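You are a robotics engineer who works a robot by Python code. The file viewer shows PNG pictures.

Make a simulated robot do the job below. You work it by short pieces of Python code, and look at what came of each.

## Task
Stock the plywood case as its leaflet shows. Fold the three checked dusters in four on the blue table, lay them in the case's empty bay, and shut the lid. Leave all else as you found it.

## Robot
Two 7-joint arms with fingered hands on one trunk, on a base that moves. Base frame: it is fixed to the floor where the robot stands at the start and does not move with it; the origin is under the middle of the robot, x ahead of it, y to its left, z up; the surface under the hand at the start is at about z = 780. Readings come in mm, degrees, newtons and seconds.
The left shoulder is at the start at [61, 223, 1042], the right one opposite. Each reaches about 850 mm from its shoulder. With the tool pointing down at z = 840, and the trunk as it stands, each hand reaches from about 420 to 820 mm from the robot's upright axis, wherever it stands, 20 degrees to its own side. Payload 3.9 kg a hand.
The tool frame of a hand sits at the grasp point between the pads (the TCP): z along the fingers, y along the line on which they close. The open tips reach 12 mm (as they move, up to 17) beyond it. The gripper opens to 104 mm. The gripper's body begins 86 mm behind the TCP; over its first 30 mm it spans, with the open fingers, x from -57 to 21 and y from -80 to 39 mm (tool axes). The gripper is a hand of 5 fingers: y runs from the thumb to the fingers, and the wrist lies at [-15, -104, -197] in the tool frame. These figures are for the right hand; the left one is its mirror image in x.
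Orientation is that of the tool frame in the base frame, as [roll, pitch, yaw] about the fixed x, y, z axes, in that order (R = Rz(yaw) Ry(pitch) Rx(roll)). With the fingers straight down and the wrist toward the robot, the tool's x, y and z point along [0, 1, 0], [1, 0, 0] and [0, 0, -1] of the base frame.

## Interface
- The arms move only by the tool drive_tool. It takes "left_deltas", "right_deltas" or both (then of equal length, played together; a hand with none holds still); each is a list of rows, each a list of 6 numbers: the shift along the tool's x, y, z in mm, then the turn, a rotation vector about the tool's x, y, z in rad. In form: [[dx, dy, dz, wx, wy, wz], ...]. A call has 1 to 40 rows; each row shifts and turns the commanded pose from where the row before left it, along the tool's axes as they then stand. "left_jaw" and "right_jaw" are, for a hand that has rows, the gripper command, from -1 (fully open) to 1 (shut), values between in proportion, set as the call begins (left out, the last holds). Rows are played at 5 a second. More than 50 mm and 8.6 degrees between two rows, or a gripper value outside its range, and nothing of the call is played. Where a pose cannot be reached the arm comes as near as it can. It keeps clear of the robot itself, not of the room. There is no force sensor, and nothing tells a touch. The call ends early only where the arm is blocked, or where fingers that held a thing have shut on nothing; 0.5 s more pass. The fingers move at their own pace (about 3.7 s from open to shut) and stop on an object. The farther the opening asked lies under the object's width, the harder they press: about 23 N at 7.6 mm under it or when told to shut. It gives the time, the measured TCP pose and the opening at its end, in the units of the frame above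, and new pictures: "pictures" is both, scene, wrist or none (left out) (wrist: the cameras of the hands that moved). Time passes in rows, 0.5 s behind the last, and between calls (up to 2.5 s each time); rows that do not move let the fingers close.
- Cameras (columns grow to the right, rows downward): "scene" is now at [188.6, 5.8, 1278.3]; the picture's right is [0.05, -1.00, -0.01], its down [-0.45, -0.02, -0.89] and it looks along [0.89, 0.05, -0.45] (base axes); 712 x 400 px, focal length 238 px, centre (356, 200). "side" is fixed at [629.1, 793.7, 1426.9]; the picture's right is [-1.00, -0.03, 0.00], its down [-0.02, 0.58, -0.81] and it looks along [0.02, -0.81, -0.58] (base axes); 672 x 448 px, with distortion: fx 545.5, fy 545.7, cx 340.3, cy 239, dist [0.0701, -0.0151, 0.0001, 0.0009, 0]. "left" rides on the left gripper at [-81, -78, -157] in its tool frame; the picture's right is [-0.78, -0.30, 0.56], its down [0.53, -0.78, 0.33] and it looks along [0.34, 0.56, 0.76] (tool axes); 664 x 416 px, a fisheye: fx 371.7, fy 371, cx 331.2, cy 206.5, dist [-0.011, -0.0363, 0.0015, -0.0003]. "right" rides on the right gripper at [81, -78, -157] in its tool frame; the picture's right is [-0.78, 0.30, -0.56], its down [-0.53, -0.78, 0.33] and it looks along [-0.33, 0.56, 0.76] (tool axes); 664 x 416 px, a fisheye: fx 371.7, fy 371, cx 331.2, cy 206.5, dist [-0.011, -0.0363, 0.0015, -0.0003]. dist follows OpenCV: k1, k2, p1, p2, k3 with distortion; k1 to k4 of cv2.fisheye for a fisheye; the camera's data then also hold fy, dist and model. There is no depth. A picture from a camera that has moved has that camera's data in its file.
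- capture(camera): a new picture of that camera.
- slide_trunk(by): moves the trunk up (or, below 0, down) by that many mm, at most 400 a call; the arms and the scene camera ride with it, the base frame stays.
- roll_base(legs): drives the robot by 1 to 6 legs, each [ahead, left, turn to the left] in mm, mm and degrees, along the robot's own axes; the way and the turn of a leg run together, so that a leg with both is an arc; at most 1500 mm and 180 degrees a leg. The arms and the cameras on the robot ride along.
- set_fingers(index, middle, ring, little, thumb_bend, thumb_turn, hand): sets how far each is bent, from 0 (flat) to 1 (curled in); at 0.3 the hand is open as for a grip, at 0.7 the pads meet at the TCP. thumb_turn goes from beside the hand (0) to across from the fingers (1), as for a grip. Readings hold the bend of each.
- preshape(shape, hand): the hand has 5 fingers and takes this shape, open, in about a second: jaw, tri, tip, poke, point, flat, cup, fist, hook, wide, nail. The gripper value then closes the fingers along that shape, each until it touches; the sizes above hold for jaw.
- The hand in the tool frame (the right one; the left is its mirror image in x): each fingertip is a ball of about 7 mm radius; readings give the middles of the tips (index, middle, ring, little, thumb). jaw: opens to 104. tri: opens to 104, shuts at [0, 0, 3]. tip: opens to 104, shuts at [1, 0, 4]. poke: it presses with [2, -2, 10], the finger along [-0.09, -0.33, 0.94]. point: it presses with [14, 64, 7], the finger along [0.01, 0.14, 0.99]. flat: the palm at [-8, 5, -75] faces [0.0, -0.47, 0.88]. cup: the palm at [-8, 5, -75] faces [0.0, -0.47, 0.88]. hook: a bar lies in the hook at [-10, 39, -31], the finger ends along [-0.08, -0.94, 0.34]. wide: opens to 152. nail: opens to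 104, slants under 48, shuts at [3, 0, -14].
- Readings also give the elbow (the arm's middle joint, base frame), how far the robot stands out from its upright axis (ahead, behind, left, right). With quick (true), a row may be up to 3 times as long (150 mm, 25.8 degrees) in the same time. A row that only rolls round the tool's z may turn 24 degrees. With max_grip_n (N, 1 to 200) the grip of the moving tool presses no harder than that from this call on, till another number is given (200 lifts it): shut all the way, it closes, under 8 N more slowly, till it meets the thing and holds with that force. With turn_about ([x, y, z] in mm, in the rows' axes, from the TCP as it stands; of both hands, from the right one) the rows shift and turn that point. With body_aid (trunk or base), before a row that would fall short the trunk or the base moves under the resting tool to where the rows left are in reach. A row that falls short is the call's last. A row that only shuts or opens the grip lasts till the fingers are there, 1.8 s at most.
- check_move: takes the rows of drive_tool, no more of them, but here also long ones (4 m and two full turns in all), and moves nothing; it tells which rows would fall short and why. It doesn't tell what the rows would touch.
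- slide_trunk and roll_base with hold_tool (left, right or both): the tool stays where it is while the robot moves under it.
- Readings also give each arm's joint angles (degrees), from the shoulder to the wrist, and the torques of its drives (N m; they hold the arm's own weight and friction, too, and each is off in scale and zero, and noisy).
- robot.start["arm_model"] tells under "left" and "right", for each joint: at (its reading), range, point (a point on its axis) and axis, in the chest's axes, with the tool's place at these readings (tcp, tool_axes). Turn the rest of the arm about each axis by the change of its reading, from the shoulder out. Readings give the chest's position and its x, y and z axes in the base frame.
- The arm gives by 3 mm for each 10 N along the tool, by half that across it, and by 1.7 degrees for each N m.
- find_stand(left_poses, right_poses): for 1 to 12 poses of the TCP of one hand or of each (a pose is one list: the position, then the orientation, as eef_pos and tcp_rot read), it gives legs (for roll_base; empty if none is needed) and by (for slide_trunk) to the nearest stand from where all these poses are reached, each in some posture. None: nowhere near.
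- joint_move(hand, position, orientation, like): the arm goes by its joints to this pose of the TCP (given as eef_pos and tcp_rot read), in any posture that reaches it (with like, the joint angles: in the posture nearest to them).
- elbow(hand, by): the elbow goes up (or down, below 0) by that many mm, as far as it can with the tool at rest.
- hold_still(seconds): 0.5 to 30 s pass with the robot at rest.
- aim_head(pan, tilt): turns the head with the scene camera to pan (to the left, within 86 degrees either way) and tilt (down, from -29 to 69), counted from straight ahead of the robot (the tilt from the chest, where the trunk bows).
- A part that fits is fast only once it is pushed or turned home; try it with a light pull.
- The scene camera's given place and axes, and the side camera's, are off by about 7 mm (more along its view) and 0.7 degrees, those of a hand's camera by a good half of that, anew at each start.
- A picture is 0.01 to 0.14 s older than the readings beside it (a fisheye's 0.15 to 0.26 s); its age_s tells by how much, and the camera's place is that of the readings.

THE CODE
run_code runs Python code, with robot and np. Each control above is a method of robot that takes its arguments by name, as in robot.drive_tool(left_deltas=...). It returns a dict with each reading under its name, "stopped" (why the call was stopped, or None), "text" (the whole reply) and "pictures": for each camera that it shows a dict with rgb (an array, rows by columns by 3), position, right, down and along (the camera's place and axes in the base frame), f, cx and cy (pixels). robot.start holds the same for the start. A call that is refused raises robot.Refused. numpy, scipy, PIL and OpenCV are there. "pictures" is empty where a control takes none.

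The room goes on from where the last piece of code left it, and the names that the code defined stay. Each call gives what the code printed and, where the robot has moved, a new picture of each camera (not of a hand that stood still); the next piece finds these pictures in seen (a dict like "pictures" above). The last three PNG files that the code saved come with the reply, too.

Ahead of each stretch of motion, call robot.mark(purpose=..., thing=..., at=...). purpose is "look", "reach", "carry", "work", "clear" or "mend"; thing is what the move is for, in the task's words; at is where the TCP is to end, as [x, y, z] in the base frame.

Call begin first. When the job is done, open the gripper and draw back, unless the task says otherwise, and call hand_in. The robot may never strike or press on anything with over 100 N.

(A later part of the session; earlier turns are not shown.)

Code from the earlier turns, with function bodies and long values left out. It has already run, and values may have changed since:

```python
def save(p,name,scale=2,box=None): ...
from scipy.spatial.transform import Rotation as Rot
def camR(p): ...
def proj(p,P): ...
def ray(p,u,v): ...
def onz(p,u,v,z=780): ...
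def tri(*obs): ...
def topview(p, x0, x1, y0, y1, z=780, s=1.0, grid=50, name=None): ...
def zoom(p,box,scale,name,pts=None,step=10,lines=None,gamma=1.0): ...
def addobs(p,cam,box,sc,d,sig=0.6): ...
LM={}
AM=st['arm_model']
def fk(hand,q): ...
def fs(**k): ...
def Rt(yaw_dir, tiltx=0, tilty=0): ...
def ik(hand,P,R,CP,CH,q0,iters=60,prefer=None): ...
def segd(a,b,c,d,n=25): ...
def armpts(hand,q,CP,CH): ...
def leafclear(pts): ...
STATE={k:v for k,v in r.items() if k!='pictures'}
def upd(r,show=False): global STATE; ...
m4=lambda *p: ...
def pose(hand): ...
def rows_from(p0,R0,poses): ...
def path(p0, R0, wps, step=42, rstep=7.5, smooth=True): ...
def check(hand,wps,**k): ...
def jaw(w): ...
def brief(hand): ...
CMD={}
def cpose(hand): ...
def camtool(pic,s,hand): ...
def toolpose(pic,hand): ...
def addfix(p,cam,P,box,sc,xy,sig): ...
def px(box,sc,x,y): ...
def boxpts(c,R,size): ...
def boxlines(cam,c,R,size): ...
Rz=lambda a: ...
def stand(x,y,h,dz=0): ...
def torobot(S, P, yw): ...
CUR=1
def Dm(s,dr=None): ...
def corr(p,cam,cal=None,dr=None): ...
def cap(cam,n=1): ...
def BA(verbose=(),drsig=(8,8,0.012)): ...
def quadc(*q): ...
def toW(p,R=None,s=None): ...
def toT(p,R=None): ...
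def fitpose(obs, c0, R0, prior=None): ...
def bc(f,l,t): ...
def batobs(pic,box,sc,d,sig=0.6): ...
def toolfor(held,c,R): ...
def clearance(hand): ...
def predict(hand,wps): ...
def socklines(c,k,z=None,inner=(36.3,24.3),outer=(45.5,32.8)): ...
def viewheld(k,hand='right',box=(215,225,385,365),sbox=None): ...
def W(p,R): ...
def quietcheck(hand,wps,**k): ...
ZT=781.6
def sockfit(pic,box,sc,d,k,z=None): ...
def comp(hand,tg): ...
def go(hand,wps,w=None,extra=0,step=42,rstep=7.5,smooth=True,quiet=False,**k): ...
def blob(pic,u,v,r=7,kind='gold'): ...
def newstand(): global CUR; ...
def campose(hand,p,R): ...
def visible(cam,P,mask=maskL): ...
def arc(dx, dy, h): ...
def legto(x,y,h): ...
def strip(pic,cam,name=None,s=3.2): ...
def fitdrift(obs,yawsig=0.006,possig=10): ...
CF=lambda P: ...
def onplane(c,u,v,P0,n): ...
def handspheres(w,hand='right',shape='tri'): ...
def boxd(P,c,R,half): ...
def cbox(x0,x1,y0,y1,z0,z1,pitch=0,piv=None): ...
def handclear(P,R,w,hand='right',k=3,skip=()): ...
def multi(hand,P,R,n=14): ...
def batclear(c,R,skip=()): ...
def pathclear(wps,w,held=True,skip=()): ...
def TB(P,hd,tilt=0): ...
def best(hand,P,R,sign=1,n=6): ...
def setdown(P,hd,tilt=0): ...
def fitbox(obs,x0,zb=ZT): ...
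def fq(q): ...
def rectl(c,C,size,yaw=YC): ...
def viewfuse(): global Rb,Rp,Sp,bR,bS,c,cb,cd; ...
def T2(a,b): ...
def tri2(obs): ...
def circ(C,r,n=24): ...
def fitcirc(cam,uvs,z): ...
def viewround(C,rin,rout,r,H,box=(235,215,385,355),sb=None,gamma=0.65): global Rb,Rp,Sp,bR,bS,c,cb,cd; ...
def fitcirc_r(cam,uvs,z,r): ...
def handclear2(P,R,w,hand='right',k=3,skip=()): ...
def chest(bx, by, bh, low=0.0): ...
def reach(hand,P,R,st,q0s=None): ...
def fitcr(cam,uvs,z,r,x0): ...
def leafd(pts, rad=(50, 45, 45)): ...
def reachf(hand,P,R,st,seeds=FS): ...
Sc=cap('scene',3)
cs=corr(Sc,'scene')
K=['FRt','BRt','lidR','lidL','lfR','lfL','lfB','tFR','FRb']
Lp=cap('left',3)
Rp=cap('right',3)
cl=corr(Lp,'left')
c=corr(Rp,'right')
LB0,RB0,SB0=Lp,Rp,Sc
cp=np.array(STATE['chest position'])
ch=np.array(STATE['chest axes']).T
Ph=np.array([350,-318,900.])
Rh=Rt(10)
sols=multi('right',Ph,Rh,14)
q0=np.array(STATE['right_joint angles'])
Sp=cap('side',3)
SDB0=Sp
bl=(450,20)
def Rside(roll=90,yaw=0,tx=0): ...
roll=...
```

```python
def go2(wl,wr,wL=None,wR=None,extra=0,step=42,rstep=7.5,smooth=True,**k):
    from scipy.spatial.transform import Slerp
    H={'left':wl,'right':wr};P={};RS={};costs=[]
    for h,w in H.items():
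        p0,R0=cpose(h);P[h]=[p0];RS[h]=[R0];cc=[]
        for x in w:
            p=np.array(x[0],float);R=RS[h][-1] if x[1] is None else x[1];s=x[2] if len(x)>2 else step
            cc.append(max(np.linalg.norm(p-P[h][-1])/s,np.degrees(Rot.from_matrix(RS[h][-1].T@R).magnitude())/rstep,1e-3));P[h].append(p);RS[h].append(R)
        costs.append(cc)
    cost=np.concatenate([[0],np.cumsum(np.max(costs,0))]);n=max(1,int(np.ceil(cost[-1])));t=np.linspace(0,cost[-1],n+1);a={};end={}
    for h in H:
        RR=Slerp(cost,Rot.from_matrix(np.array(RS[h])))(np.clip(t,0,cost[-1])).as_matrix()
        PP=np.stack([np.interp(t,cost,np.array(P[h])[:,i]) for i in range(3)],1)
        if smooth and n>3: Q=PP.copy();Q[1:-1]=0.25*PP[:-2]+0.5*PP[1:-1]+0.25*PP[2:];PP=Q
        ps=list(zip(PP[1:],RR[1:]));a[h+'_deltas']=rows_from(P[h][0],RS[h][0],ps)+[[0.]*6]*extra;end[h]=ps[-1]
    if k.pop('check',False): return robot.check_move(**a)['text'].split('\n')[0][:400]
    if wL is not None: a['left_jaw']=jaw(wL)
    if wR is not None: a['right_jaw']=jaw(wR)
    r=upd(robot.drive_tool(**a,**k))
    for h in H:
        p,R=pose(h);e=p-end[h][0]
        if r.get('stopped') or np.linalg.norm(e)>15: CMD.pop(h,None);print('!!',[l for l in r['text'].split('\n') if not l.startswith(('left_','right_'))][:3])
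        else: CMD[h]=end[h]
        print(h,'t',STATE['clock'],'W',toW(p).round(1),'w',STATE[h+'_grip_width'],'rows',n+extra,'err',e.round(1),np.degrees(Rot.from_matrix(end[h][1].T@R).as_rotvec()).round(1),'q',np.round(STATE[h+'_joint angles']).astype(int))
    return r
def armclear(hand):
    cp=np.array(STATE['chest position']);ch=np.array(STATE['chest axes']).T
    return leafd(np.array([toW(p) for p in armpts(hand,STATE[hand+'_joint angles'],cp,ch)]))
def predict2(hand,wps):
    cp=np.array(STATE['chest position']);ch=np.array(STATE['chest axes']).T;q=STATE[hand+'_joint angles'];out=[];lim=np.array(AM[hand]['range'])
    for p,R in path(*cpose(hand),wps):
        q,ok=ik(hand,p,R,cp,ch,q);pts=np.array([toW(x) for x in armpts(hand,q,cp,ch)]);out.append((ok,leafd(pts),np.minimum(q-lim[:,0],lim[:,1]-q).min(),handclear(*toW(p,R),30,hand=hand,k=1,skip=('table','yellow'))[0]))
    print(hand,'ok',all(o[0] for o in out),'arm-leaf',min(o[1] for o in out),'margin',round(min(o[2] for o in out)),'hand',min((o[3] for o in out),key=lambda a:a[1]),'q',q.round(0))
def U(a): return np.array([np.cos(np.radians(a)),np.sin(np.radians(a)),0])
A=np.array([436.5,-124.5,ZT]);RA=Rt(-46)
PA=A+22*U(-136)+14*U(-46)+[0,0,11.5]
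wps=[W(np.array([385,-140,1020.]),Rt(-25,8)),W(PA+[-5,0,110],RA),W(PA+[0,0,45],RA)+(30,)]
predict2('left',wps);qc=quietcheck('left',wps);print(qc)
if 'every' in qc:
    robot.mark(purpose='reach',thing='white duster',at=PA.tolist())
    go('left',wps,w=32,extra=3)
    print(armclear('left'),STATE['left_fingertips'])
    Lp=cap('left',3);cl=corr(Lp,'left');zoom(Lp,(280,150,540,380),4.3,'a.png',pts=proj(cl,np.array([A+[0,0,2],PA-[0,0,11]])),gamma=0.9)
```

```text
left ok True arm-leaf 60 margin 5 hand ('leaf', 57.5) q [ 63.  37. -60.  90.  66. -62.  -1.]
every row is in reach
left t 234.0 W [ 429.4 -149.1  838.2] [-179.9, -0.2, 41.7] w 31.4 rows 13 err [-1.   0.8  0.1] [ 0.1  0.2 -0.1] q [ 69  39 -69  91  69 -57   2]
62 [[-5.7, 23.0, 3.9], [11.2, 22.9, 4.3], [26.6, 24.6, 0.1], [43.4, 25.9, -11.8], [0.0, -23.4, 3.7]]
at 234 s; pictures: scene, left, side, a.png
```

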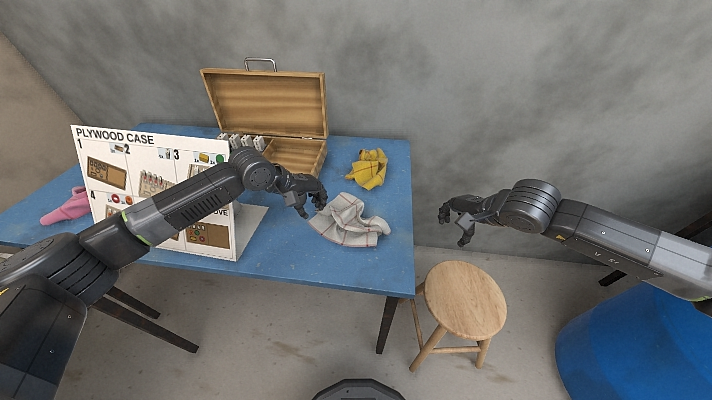

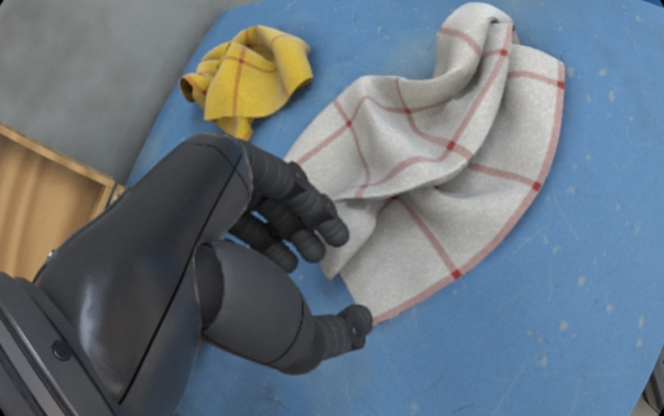

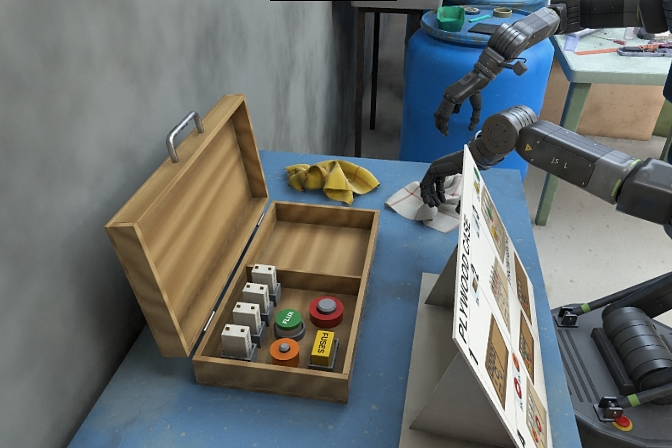

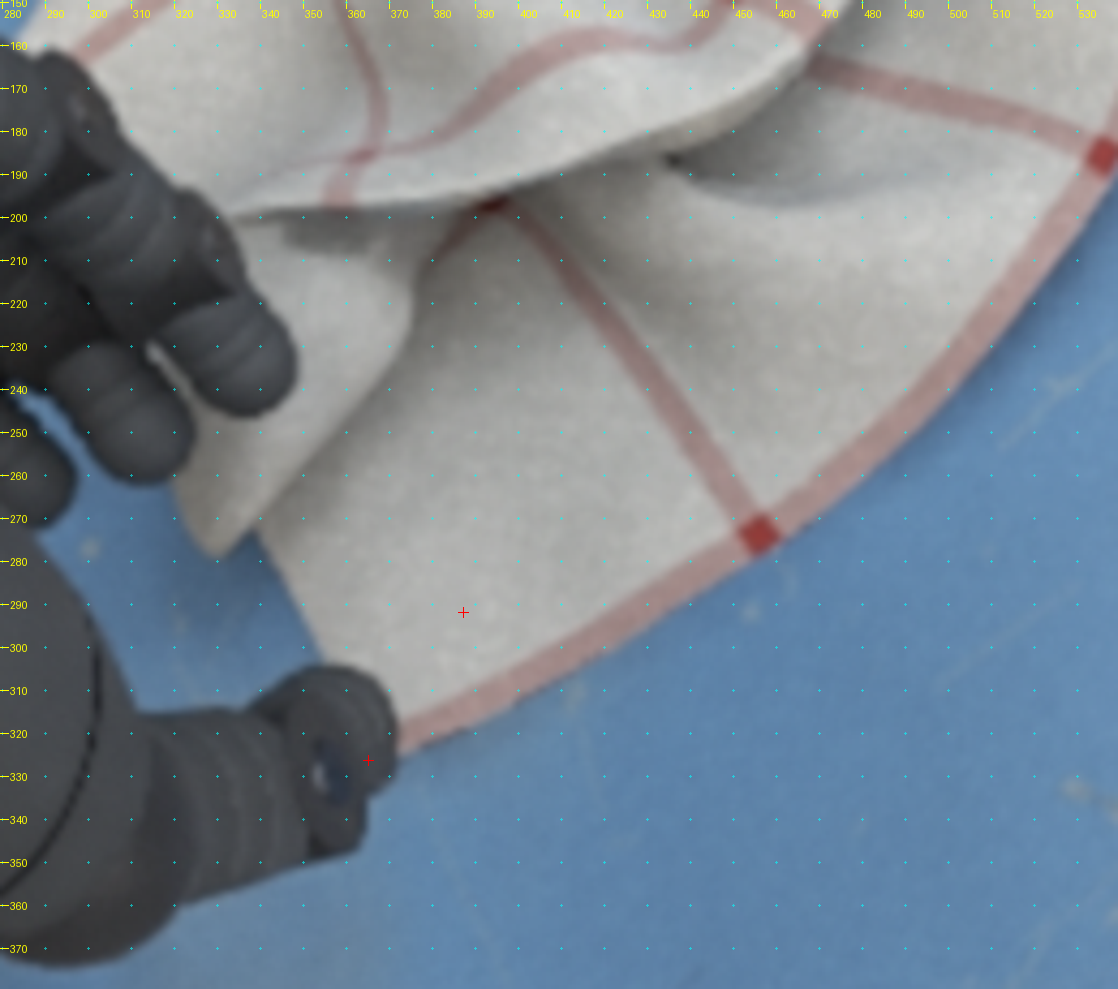

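```python
csb=corr(SB0,'scene');cdb=corr(SDB0,'side');clb=corr(LB0,'left');b=(280,150)
def loc(P): d=np.array(P)-A;return np.array([d@U(-46),d@U(-136),d[2]]).round(1)
for a,s_ in[((218,556),(165,285)),((405,330),(315,343))]:
    P,e=tri((cl,*px(b,4.3,*a)),(csb,*px((300,185),11,*s_)));print(loc(P),e)
print([loc(onz(cl,*px(b,4.3,*a),ZT+2)) for a in[(400,755),(600,660),(780,555),(325,660),(258,535)]])
```

```text
[29.   1.8 28.1] [[0.3, 0.4], [0.1, -0.1]]
[50.8 35.9 14.9] [[0.5, 0.5], [0.1, -0.1]]
[array([-1.4,  5.2,  2. ]), array([-2.5, 38.5,  2. ]), array([-2. , 67.5,  2. ]), array([17.4, -0.9,  2. ]), array([41.2, -4.4,  2. ])]
at 234 s; pictures: none, as the robot has not moved
```

```python
PA=A+25*U(-136)+11*U(-46)+[0,0,10.5]
t0_=comp('left',W(PA-20*U(-46)+[0,0,22],RA));t1_=comp('left',W(PA-13*U(-46)+[0,0,6],RA));t2_=comp('left',W(PA-1*U(-46)+[0,0,4],RA));t3_=comp('left',W(PA,RA))
go('left',[t0_+(22,),t1_+(16,),t2_+(12,),t3_+(4,)],smooth=False)
print(STATE['left_fingertips'])
go('left',[cpose('left')],w=0,extra=4,max_grip_n=20)
print(STATE['left_fingertips'])
Lp=cap('left',3);zoom(Lp,(240,170,460,370),5,'a.png',gamma=0.8)
```

```text
left t 235.4 W [ 426.5 -149.6  793. ] [179.8, 0.2, 41.7] w 31.4 rows 5 err [-0.7  1.   1. ] [-0.1  0.  -0.2] q [ 65  38 -70  89  67 -52   1]
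[[-5.7, 23.0, 3.9], [11.2, 22.9, 4.3], [27.8, 22.5, 0.0], [43.4, 25.9, -11.8], [0.0, -23.4, 3.7]]
left t 238.2 W [ 426.4 -150.   793.2] [179.8, 0.2, 41.7] w 0.0 rows 5 err [-0.8  0.6  1.2] [-0.1  0.  -0.2] q [ 65  38 -70  89  67 -52   1]
[[-7.2, 1.3, 4.3], [8.8, 0.3, 3.5], [27.0, 0.1, 1.0], [42.5, 1.5, -12.2], [1.2, -0.5, 2.1]]
at 238 s; pictures: scene, left, side, a.png
```

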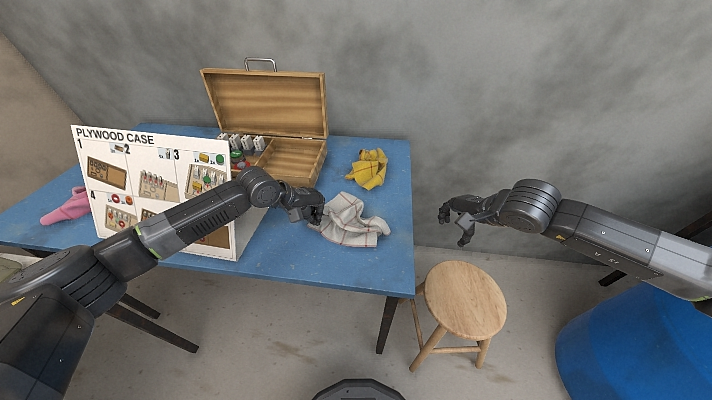

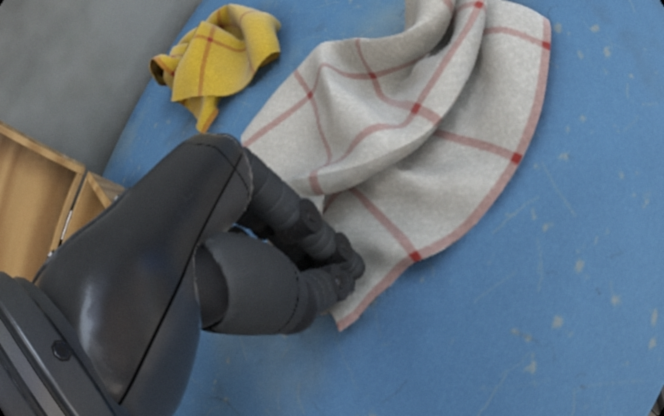

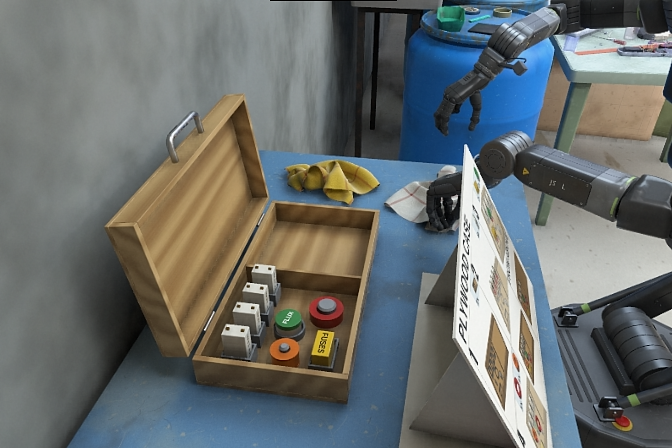

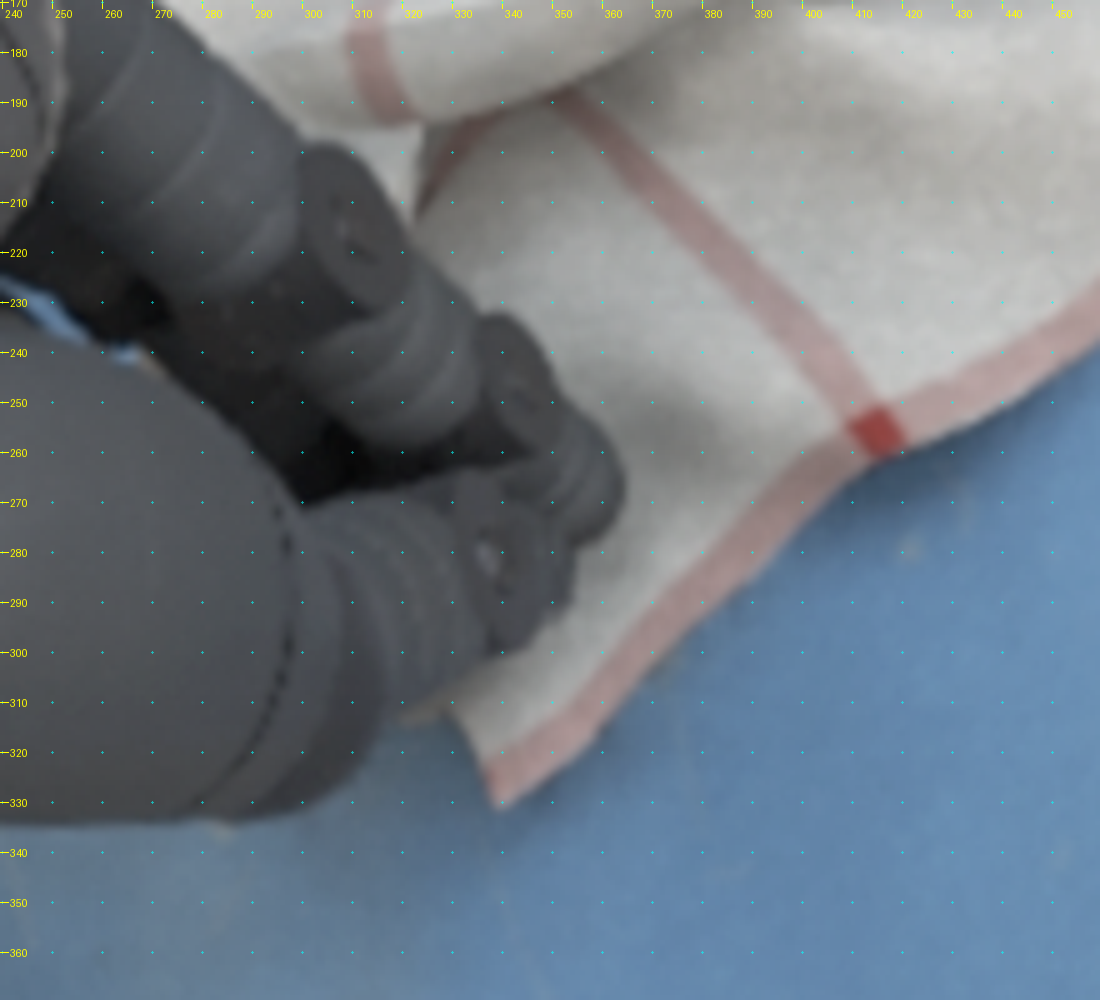

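```python
pc,Rc=cpose('left')
robot.mark(purpose='mend',thing='white duster',at=toW(pc).tolist())
go('left',[(pc+[0,0,8],Rc)])
go('left',[(pc-6*U(-48.4)+[0,0,14],Rc)],w=40,extra=6)
print(STATE['left_fingertips'])
Lp=cap('left',3);cl=corr(Lp,'left');zoom(Lp,(240,150,500,390),4.3,'a.png',gamma=0.8)
Sp=cap('side',3);cd=corr(Sp,'side');zoom(Sp,(390,170,470,240),12,'b.png',gamma=0.8)
Sc=cap('scene',3);cs=corr(Sc,'scene');zoom(Sc,(280,185,380,255),11,'c.png',gamma=0.8)
```

```text
left t 239.1 W [ 425.9 -150.3  800.1] [179.9, 0.2, 41.7] w 0.0 rows 1 err [-1.3  0.3  0.1] [-0.   0.  -0.2] q [ 66  39 -71  90  68 -53   1]
left t 240.7 W [ 421.7 -145.5  806.8] [179.8, 0.2, 41.7] w 40.0 rows 7 err [-1.3  0.8  0.8] [-0.1  0.  -0.2] q [ 66  40 -71  91  68 -53   2]
[[-6.2, 26.3, 3.5], [11.0, 26.9, 3.3], [27.8, 27.3, 0.9], [42.7, 30.1, -12.0], [0.0, -28.7, 2.6]]
at 241 s; pictures: scene, left, side, a.png, b.png, c.png
```

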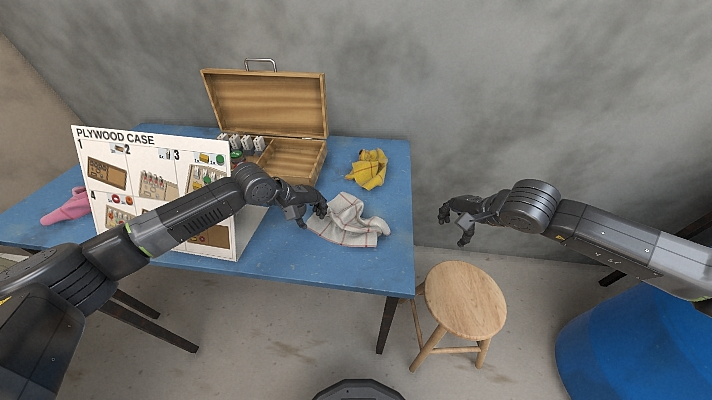

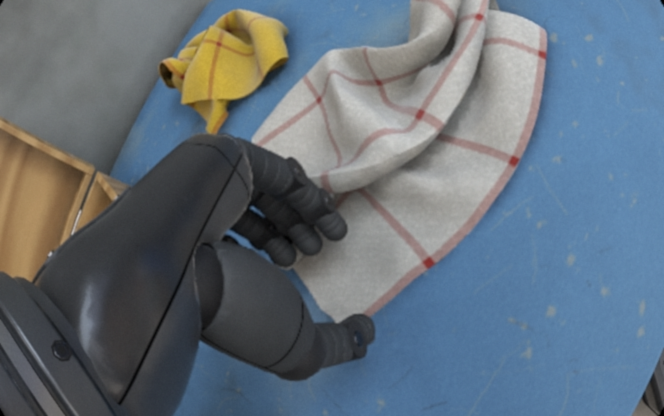

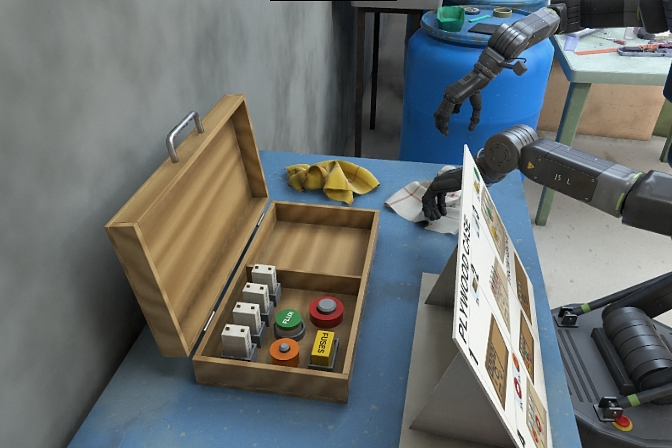

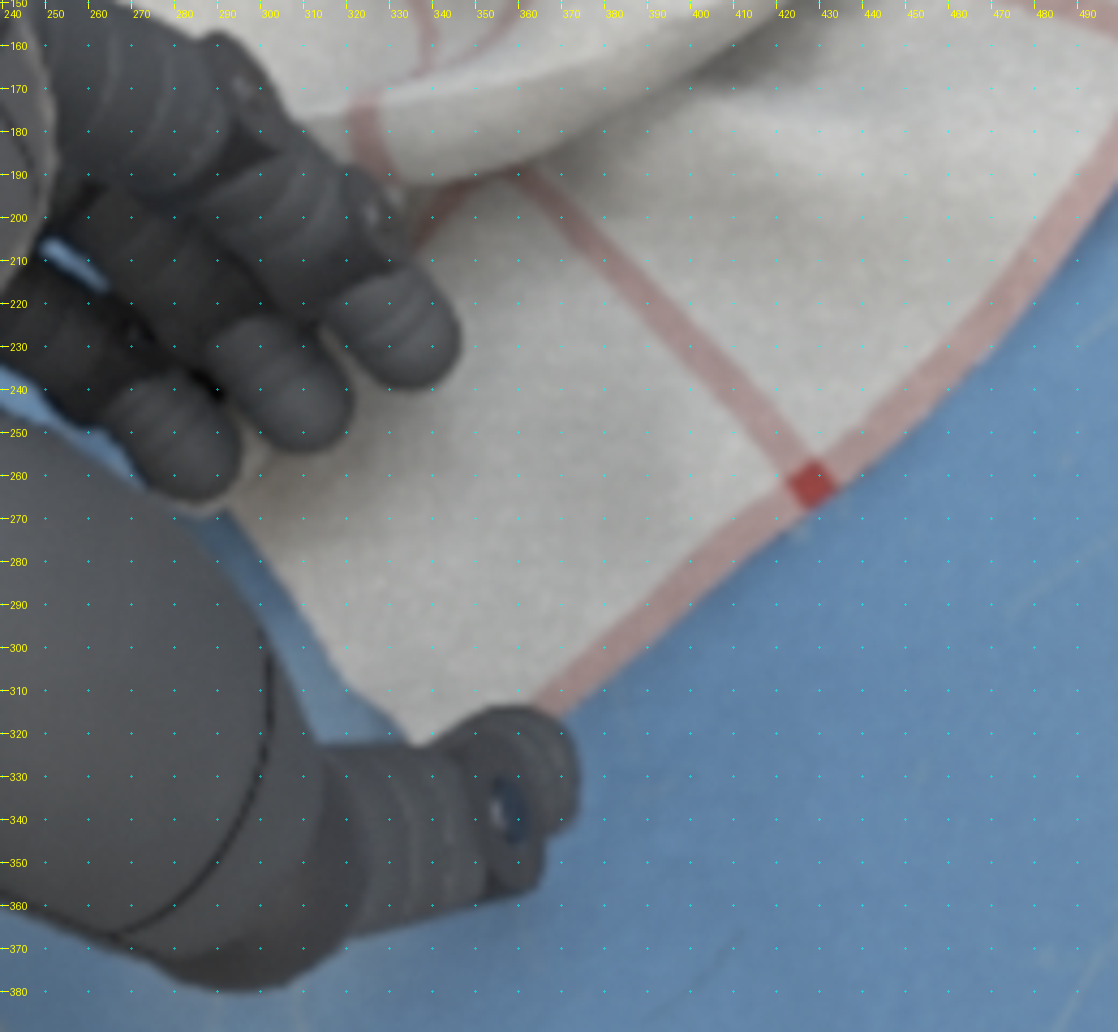

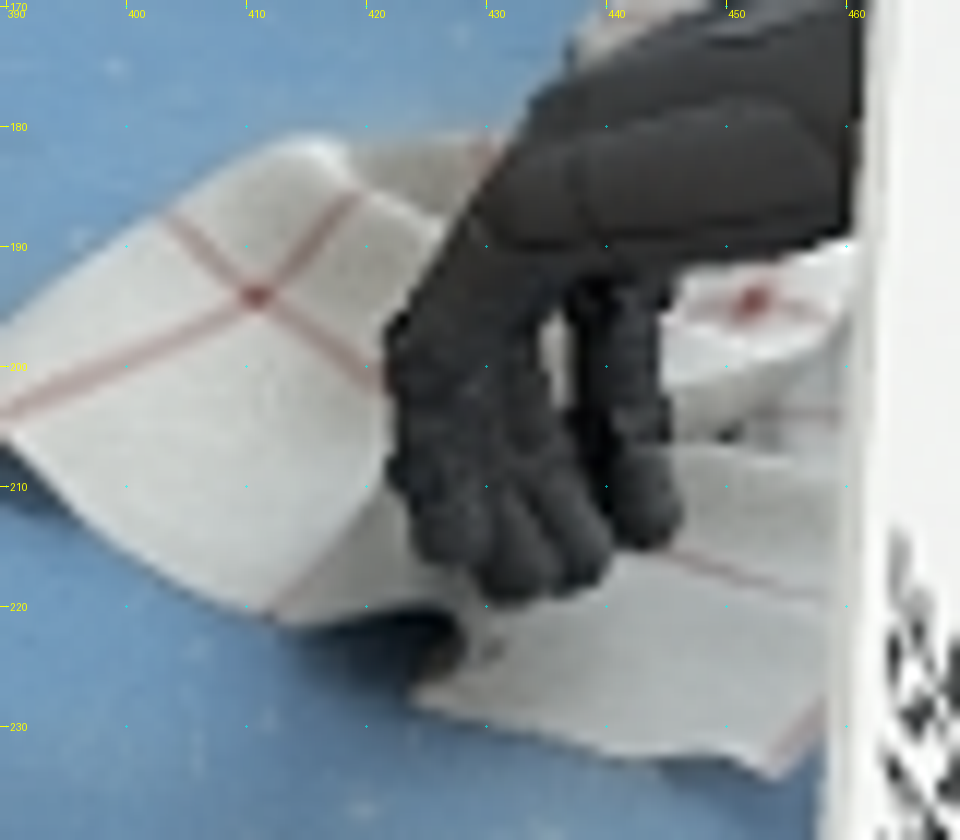

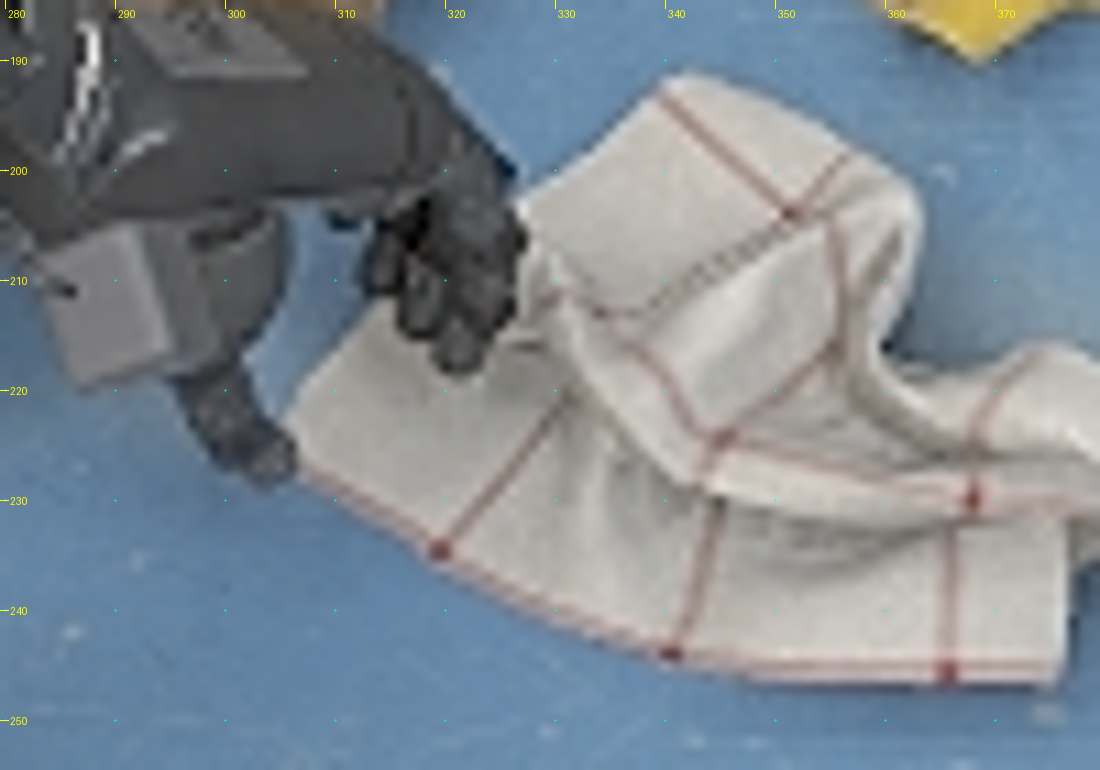

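```python
b=(240,150);print([loc(onz(cl,*px(b,4.3,*a),ZT+2)) for a in[(560,715),(700,600),(835,500),(410,735),(345,685),(230,515)]],loc(onz(cd,*px((390,170),12,775,775),ZT+2)))
PA=A+24*U(-136)+19*U(-46)+[0,0,8.0]
Ra=Rt(-46,-1.5);Rb_=Rt(-46,-4.5)
t1_=comp('left',W(PA-1*U(-46)+[0,0,8],Ra));t2_=comp('left',W(PA,Ra));t3_=comp('left',W(PA,Rb_))
go('left',[t1_+(12,),t2_+(4,)],smooth=False)
print(STATE['left_fingertips'],STATE['left_joint torques'])
go('left',[t3_],w=0,extra=4,rstep=0.45,max_grip_n=20)
print(STATE['left_fingertips'])
Lp=cap('left',3);zoom(Lp,(240,170,460,370),5,'a.png',gamma=0.8)
```

```text
[array([-12.4,  23. ,   2. ]), array([-7.7, 45.6,  2. ]), array([-5.1, 65.9,  2. ]), array([-5.6,  1.9,  2. ]), array([ 5.1, -5.3,  2. ]), array([ 37.5, -15.4,   2. ])] [-18.7   8.6   2. ]
left t 241.8 W [ 433.1 -155.2  792.9] [178.6, -0.1, 41.7] w 40.8 rows 4 err [-0.6  0.4  4.1] [ 0.   0.1 -0.3] q [ 65  38 -71  88  67 -51   0]
[[-6.2, 26.3, 3.5], [11.0, 26.9, 3.3], [27.8, 27.3, 0.9], [42.7, 30.1, -12.0], [0.0, -28.7, 2.6]] [14.49, 1.0, 5.04, 1.05, -0.11, 0.67, 0.0]
left t 244.5 W [ 433.4 -155.9  792.6] [175.6, 0.1, 41.4] w 0.0 rows 11 err [-0.3 -0.3  3.8] [ 0.  -0.1  0. ] q [ 63  39 -70  89  67 -47   0]
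[[-5.9, 1.3, 4.3], [12.4, -2.8, 3.2], [27.7, 0.0, 0.8], [43.1, 1.9, -12.2], [0.9, -3.2, 2.2]]
at 245 s; pictures: scene, left, side, a.png
```

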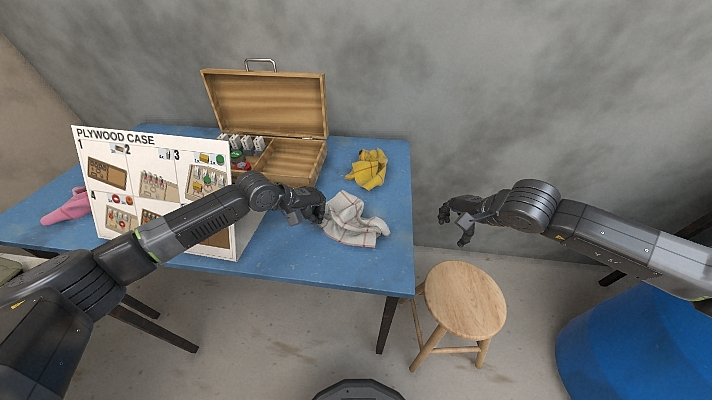

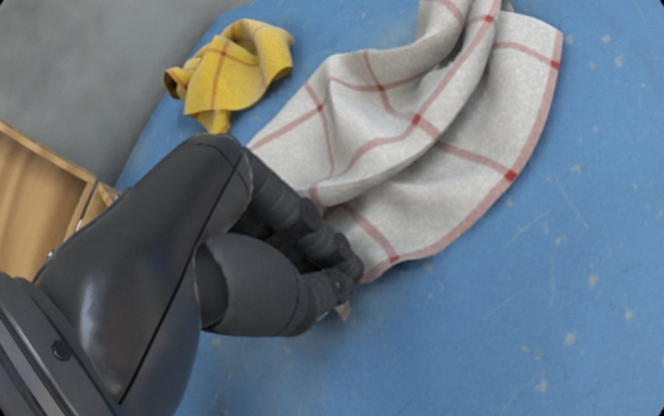

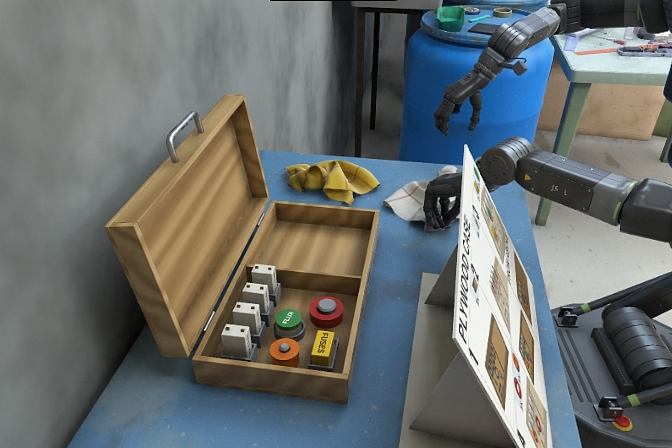

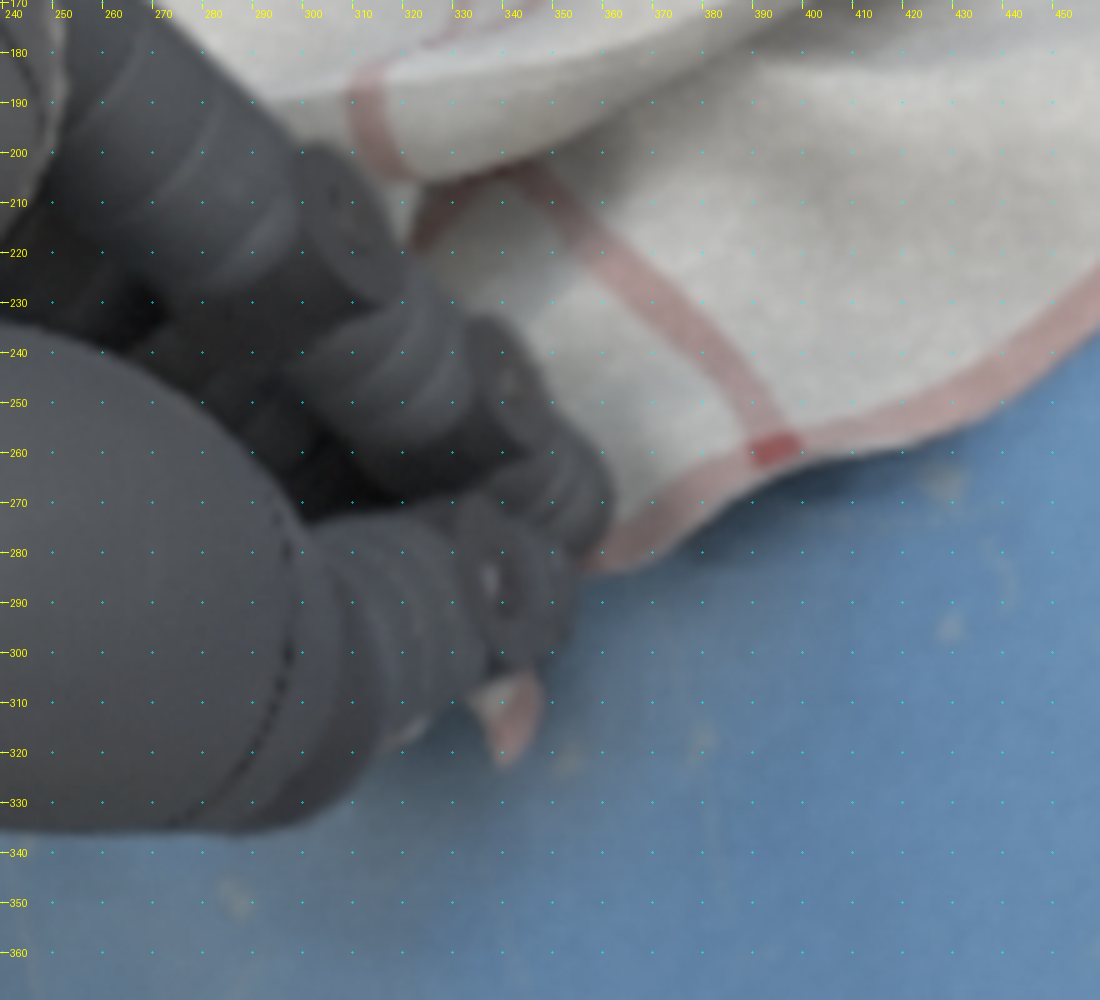

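```python
pc,Rc=cpose('left')
robot.mark(purpose='work',thing='white duster',at=[400,-240,1190])
go('left',[(pc+[0,-3,22],Rc,11),(pc+[-3,-15,55],Rc,18)],extra=1)
print(STATE['left_fingertips'])
Lp=cap('left',3);zoom(Lp,(240,170,460,370),5,'a.png',gamma=0.8)
Sp=cap('side',3);zoom(Sp,(390,170,470,240),12,'b.png',gamma=0.8)
```

```text
left t 246.3 W [ 430.1 -170.2  844.8] [175.6, 0.1, 41.4] w 0.0 rows 5 err [-1.2  0.5  1. ] [ 0.  -0.1  0. ] q [ 68  39 -68  93  67 -54   4]
[[-6.4, 5.3, 4.7], [10.8, 0.8, 2.7], [27.3, 3.2, 0.5], [42.7, 5.8, -12.1], [0.3, -3.0, 2.2]]
at 247 s; pictures: scene, left, side, a.png, b.png
```

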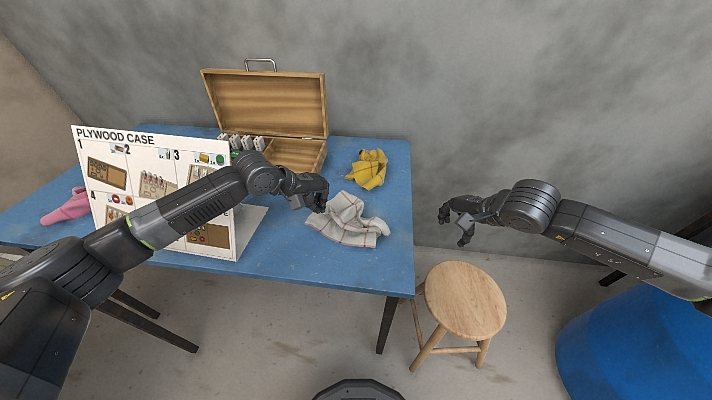

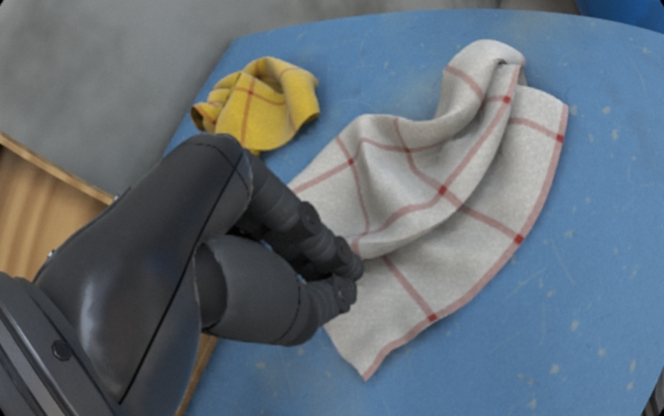

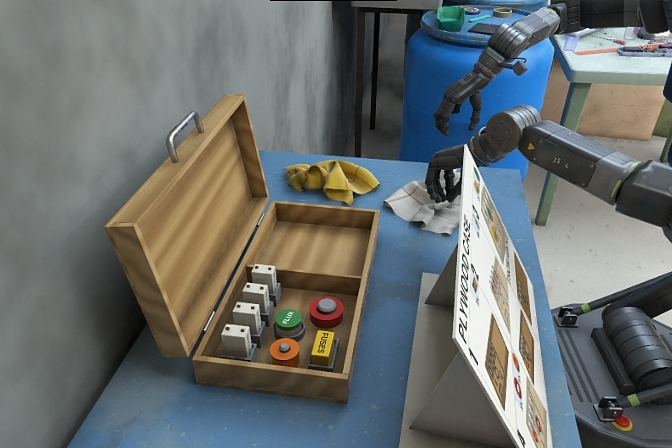

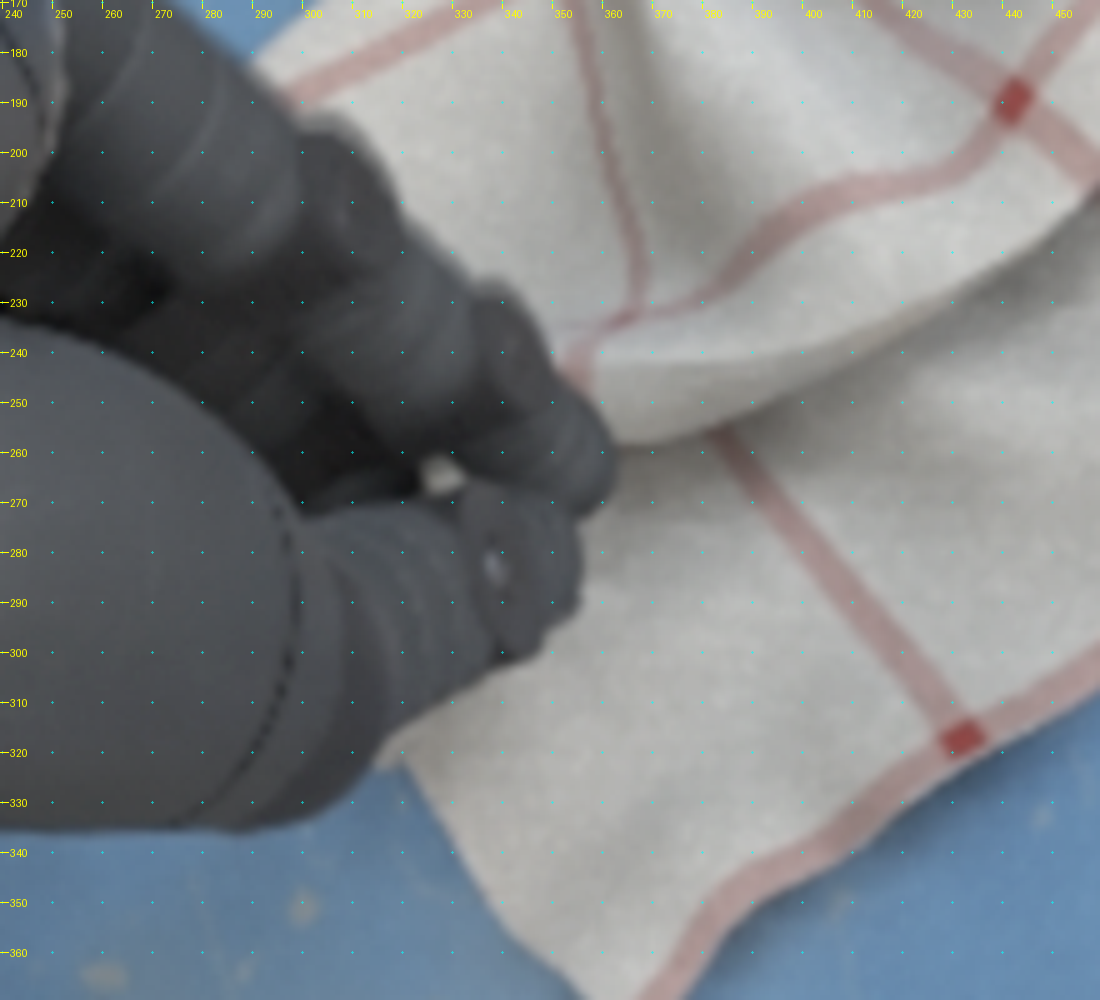

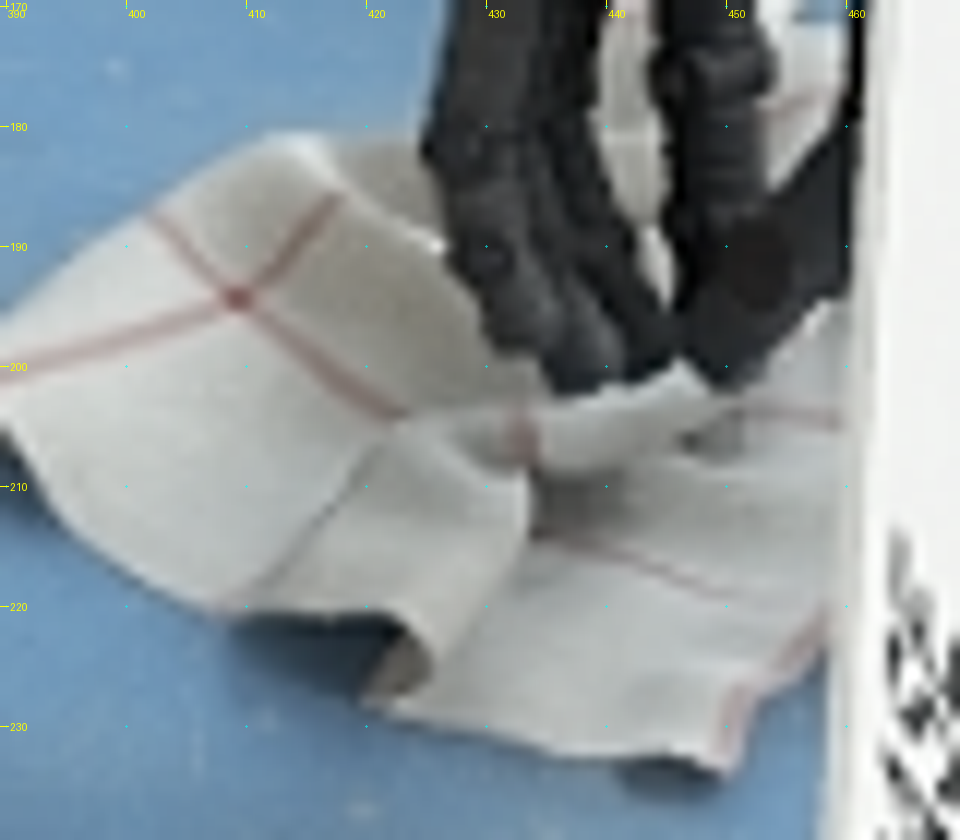

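```python
Sc=cap('scene',5);cs=corr(Sc,'scene');cl=corr(Lp,'left');cd=corr(Sp,'side');Rp=cap('right',3);c=corr(Rp,'right')
zoom(Sc,(290,190,400,255),10,'a.png',gamma=1.0)
zoom(Lp,(290,20,590,400),2.8,'b.png',gamma=1.0,step=20)
zoom(Rp,(0,0,220,120),5,'c.png')
```

```text
at 247 s; pictures: a.png, b.png, c.png
```

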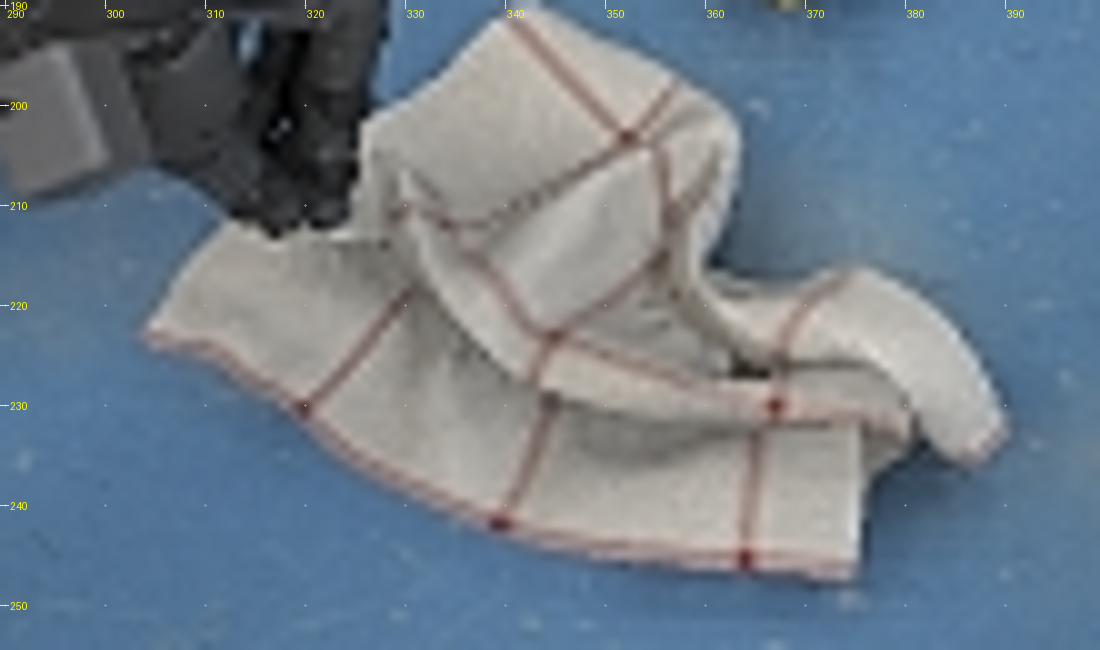

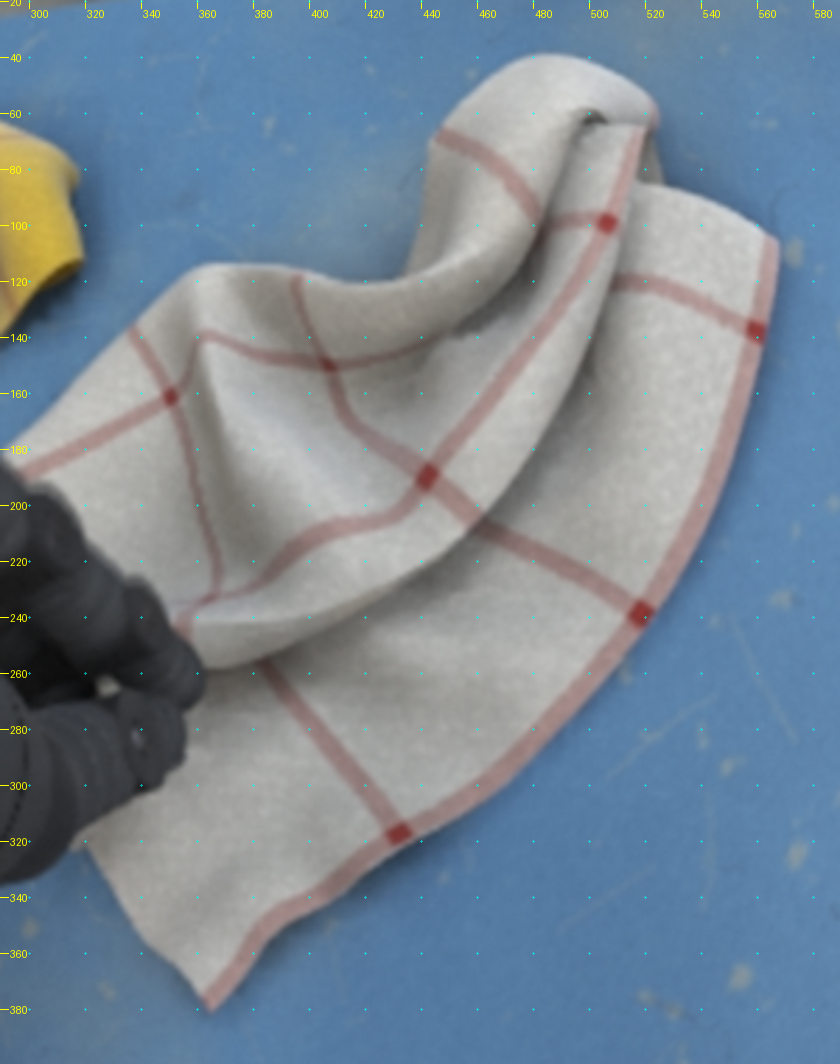

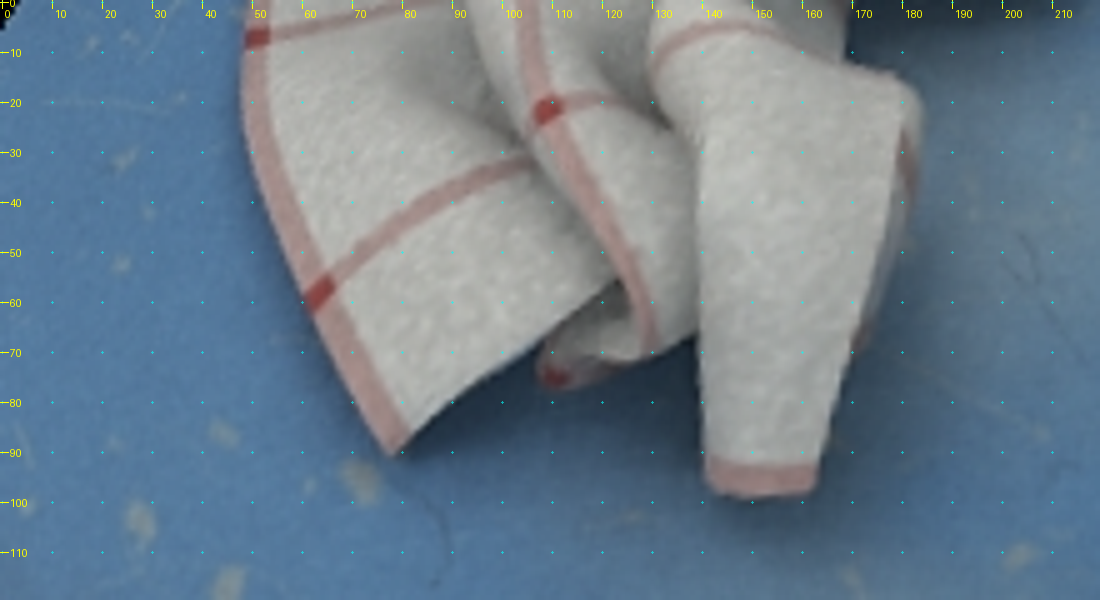

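```python
bl=(290,20);bs=(290,190);bd=(390,170)
def T(l=None,s=None,d=None,r=None):
    o=[]
    if l: o.append((cl,*px(bl,2.8,*l)))
    if s: o.append((cs,*px(bs,10,*s)))
    if d: o.append((cd,*px(bd,12,*d)))
    if r: o.append((c,*px((0,0),5,*r)))
    return tri(*o)
print('A',T((210,1010),(138,337),(728,778)))
print('d1',T((400,833),(305,408)))
print('d2',T((640,613),(500,523),r=(258,38)))
print('d3',T((757,331),(745,559),r=(320,293)))
print('tuck',T((780,240),(860,582),r=(395,455)))
print('kink',T((268,920),(205,343),(740,690)))
print('c11',T((428,477),(553,335)),T((607,223),(776,405),r=(548,110)))
```

```text
A (array([ 427. , -114.7,  785.5]), [[0.5, 2.8], [0.3, 0.1], [-0.6, -0.4]])
d1 (array([ 397.6, -167.2,  791.5]), [[0.5, 1.9], [0.3, -0.2]])
d2 (array([ 363.1, -223.7,  784.8]), [[0.5, 2.5], [0.6, -0.2], [-0.0, -0.4]])
d3 (array([ 346.9, -289.8,  790.9]), [[0.5, 1.8], [0.5, -0.2], [-0.1, -0.7]])
tuck (array([ 343.8, -319.7,  785.7]), [[0.4, 1.0], [0.2, -0.5], [-0.9, 0.8]])
kink (array([ 421.6, -137.4,  788.2]), [[-2.1, 5.3], [1.0, 0.4], [-0.3, -0.5]])
c11 (array([ 407. , -236.9,  811.9]), [[1.1, 1.1], [0.1, -0.3]]) (array([ 378.8, -298.4,  816. ]), [[0.9, 1.7], [0.4, -0.1], [0.2, -0.9]])
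at 247 s; pictures: none, as the robot has not moved
```

```python
print('u2v1',T((208,598),(402,210),(395,418)))
print('u3v1',T((170,397),(628,137),(238,298)),'u3v2',T((329,366),(662,258)))
zoom(Lp,(330,120,520,290),6,'a.png',gamma=1.3)
topview(cl,330,520,-340,-100,z=808,s=4,grid=20,name='b.png')
topview(cs,330,520,-340,-100,z=808,s=4,grid=20,name='c.png')
```

```text
u2v1 (array([ 467.3, -199. ,  797.7]), [[-11.5, 7.6], [3.4, -0.6], [3.4, 1.7]])
u3v1 (array([ 498. , -257.1,  793. ]), [[0.3, 2.6], [0.2, 0.1], [-0.3, -0.7]]) u3v2 (array([ 446.3, -267.2,  799.4]), [[2.2, 1.4], [0.1, -0.6]])
at 247 s; pictures: a.png, b.png, c.png
```

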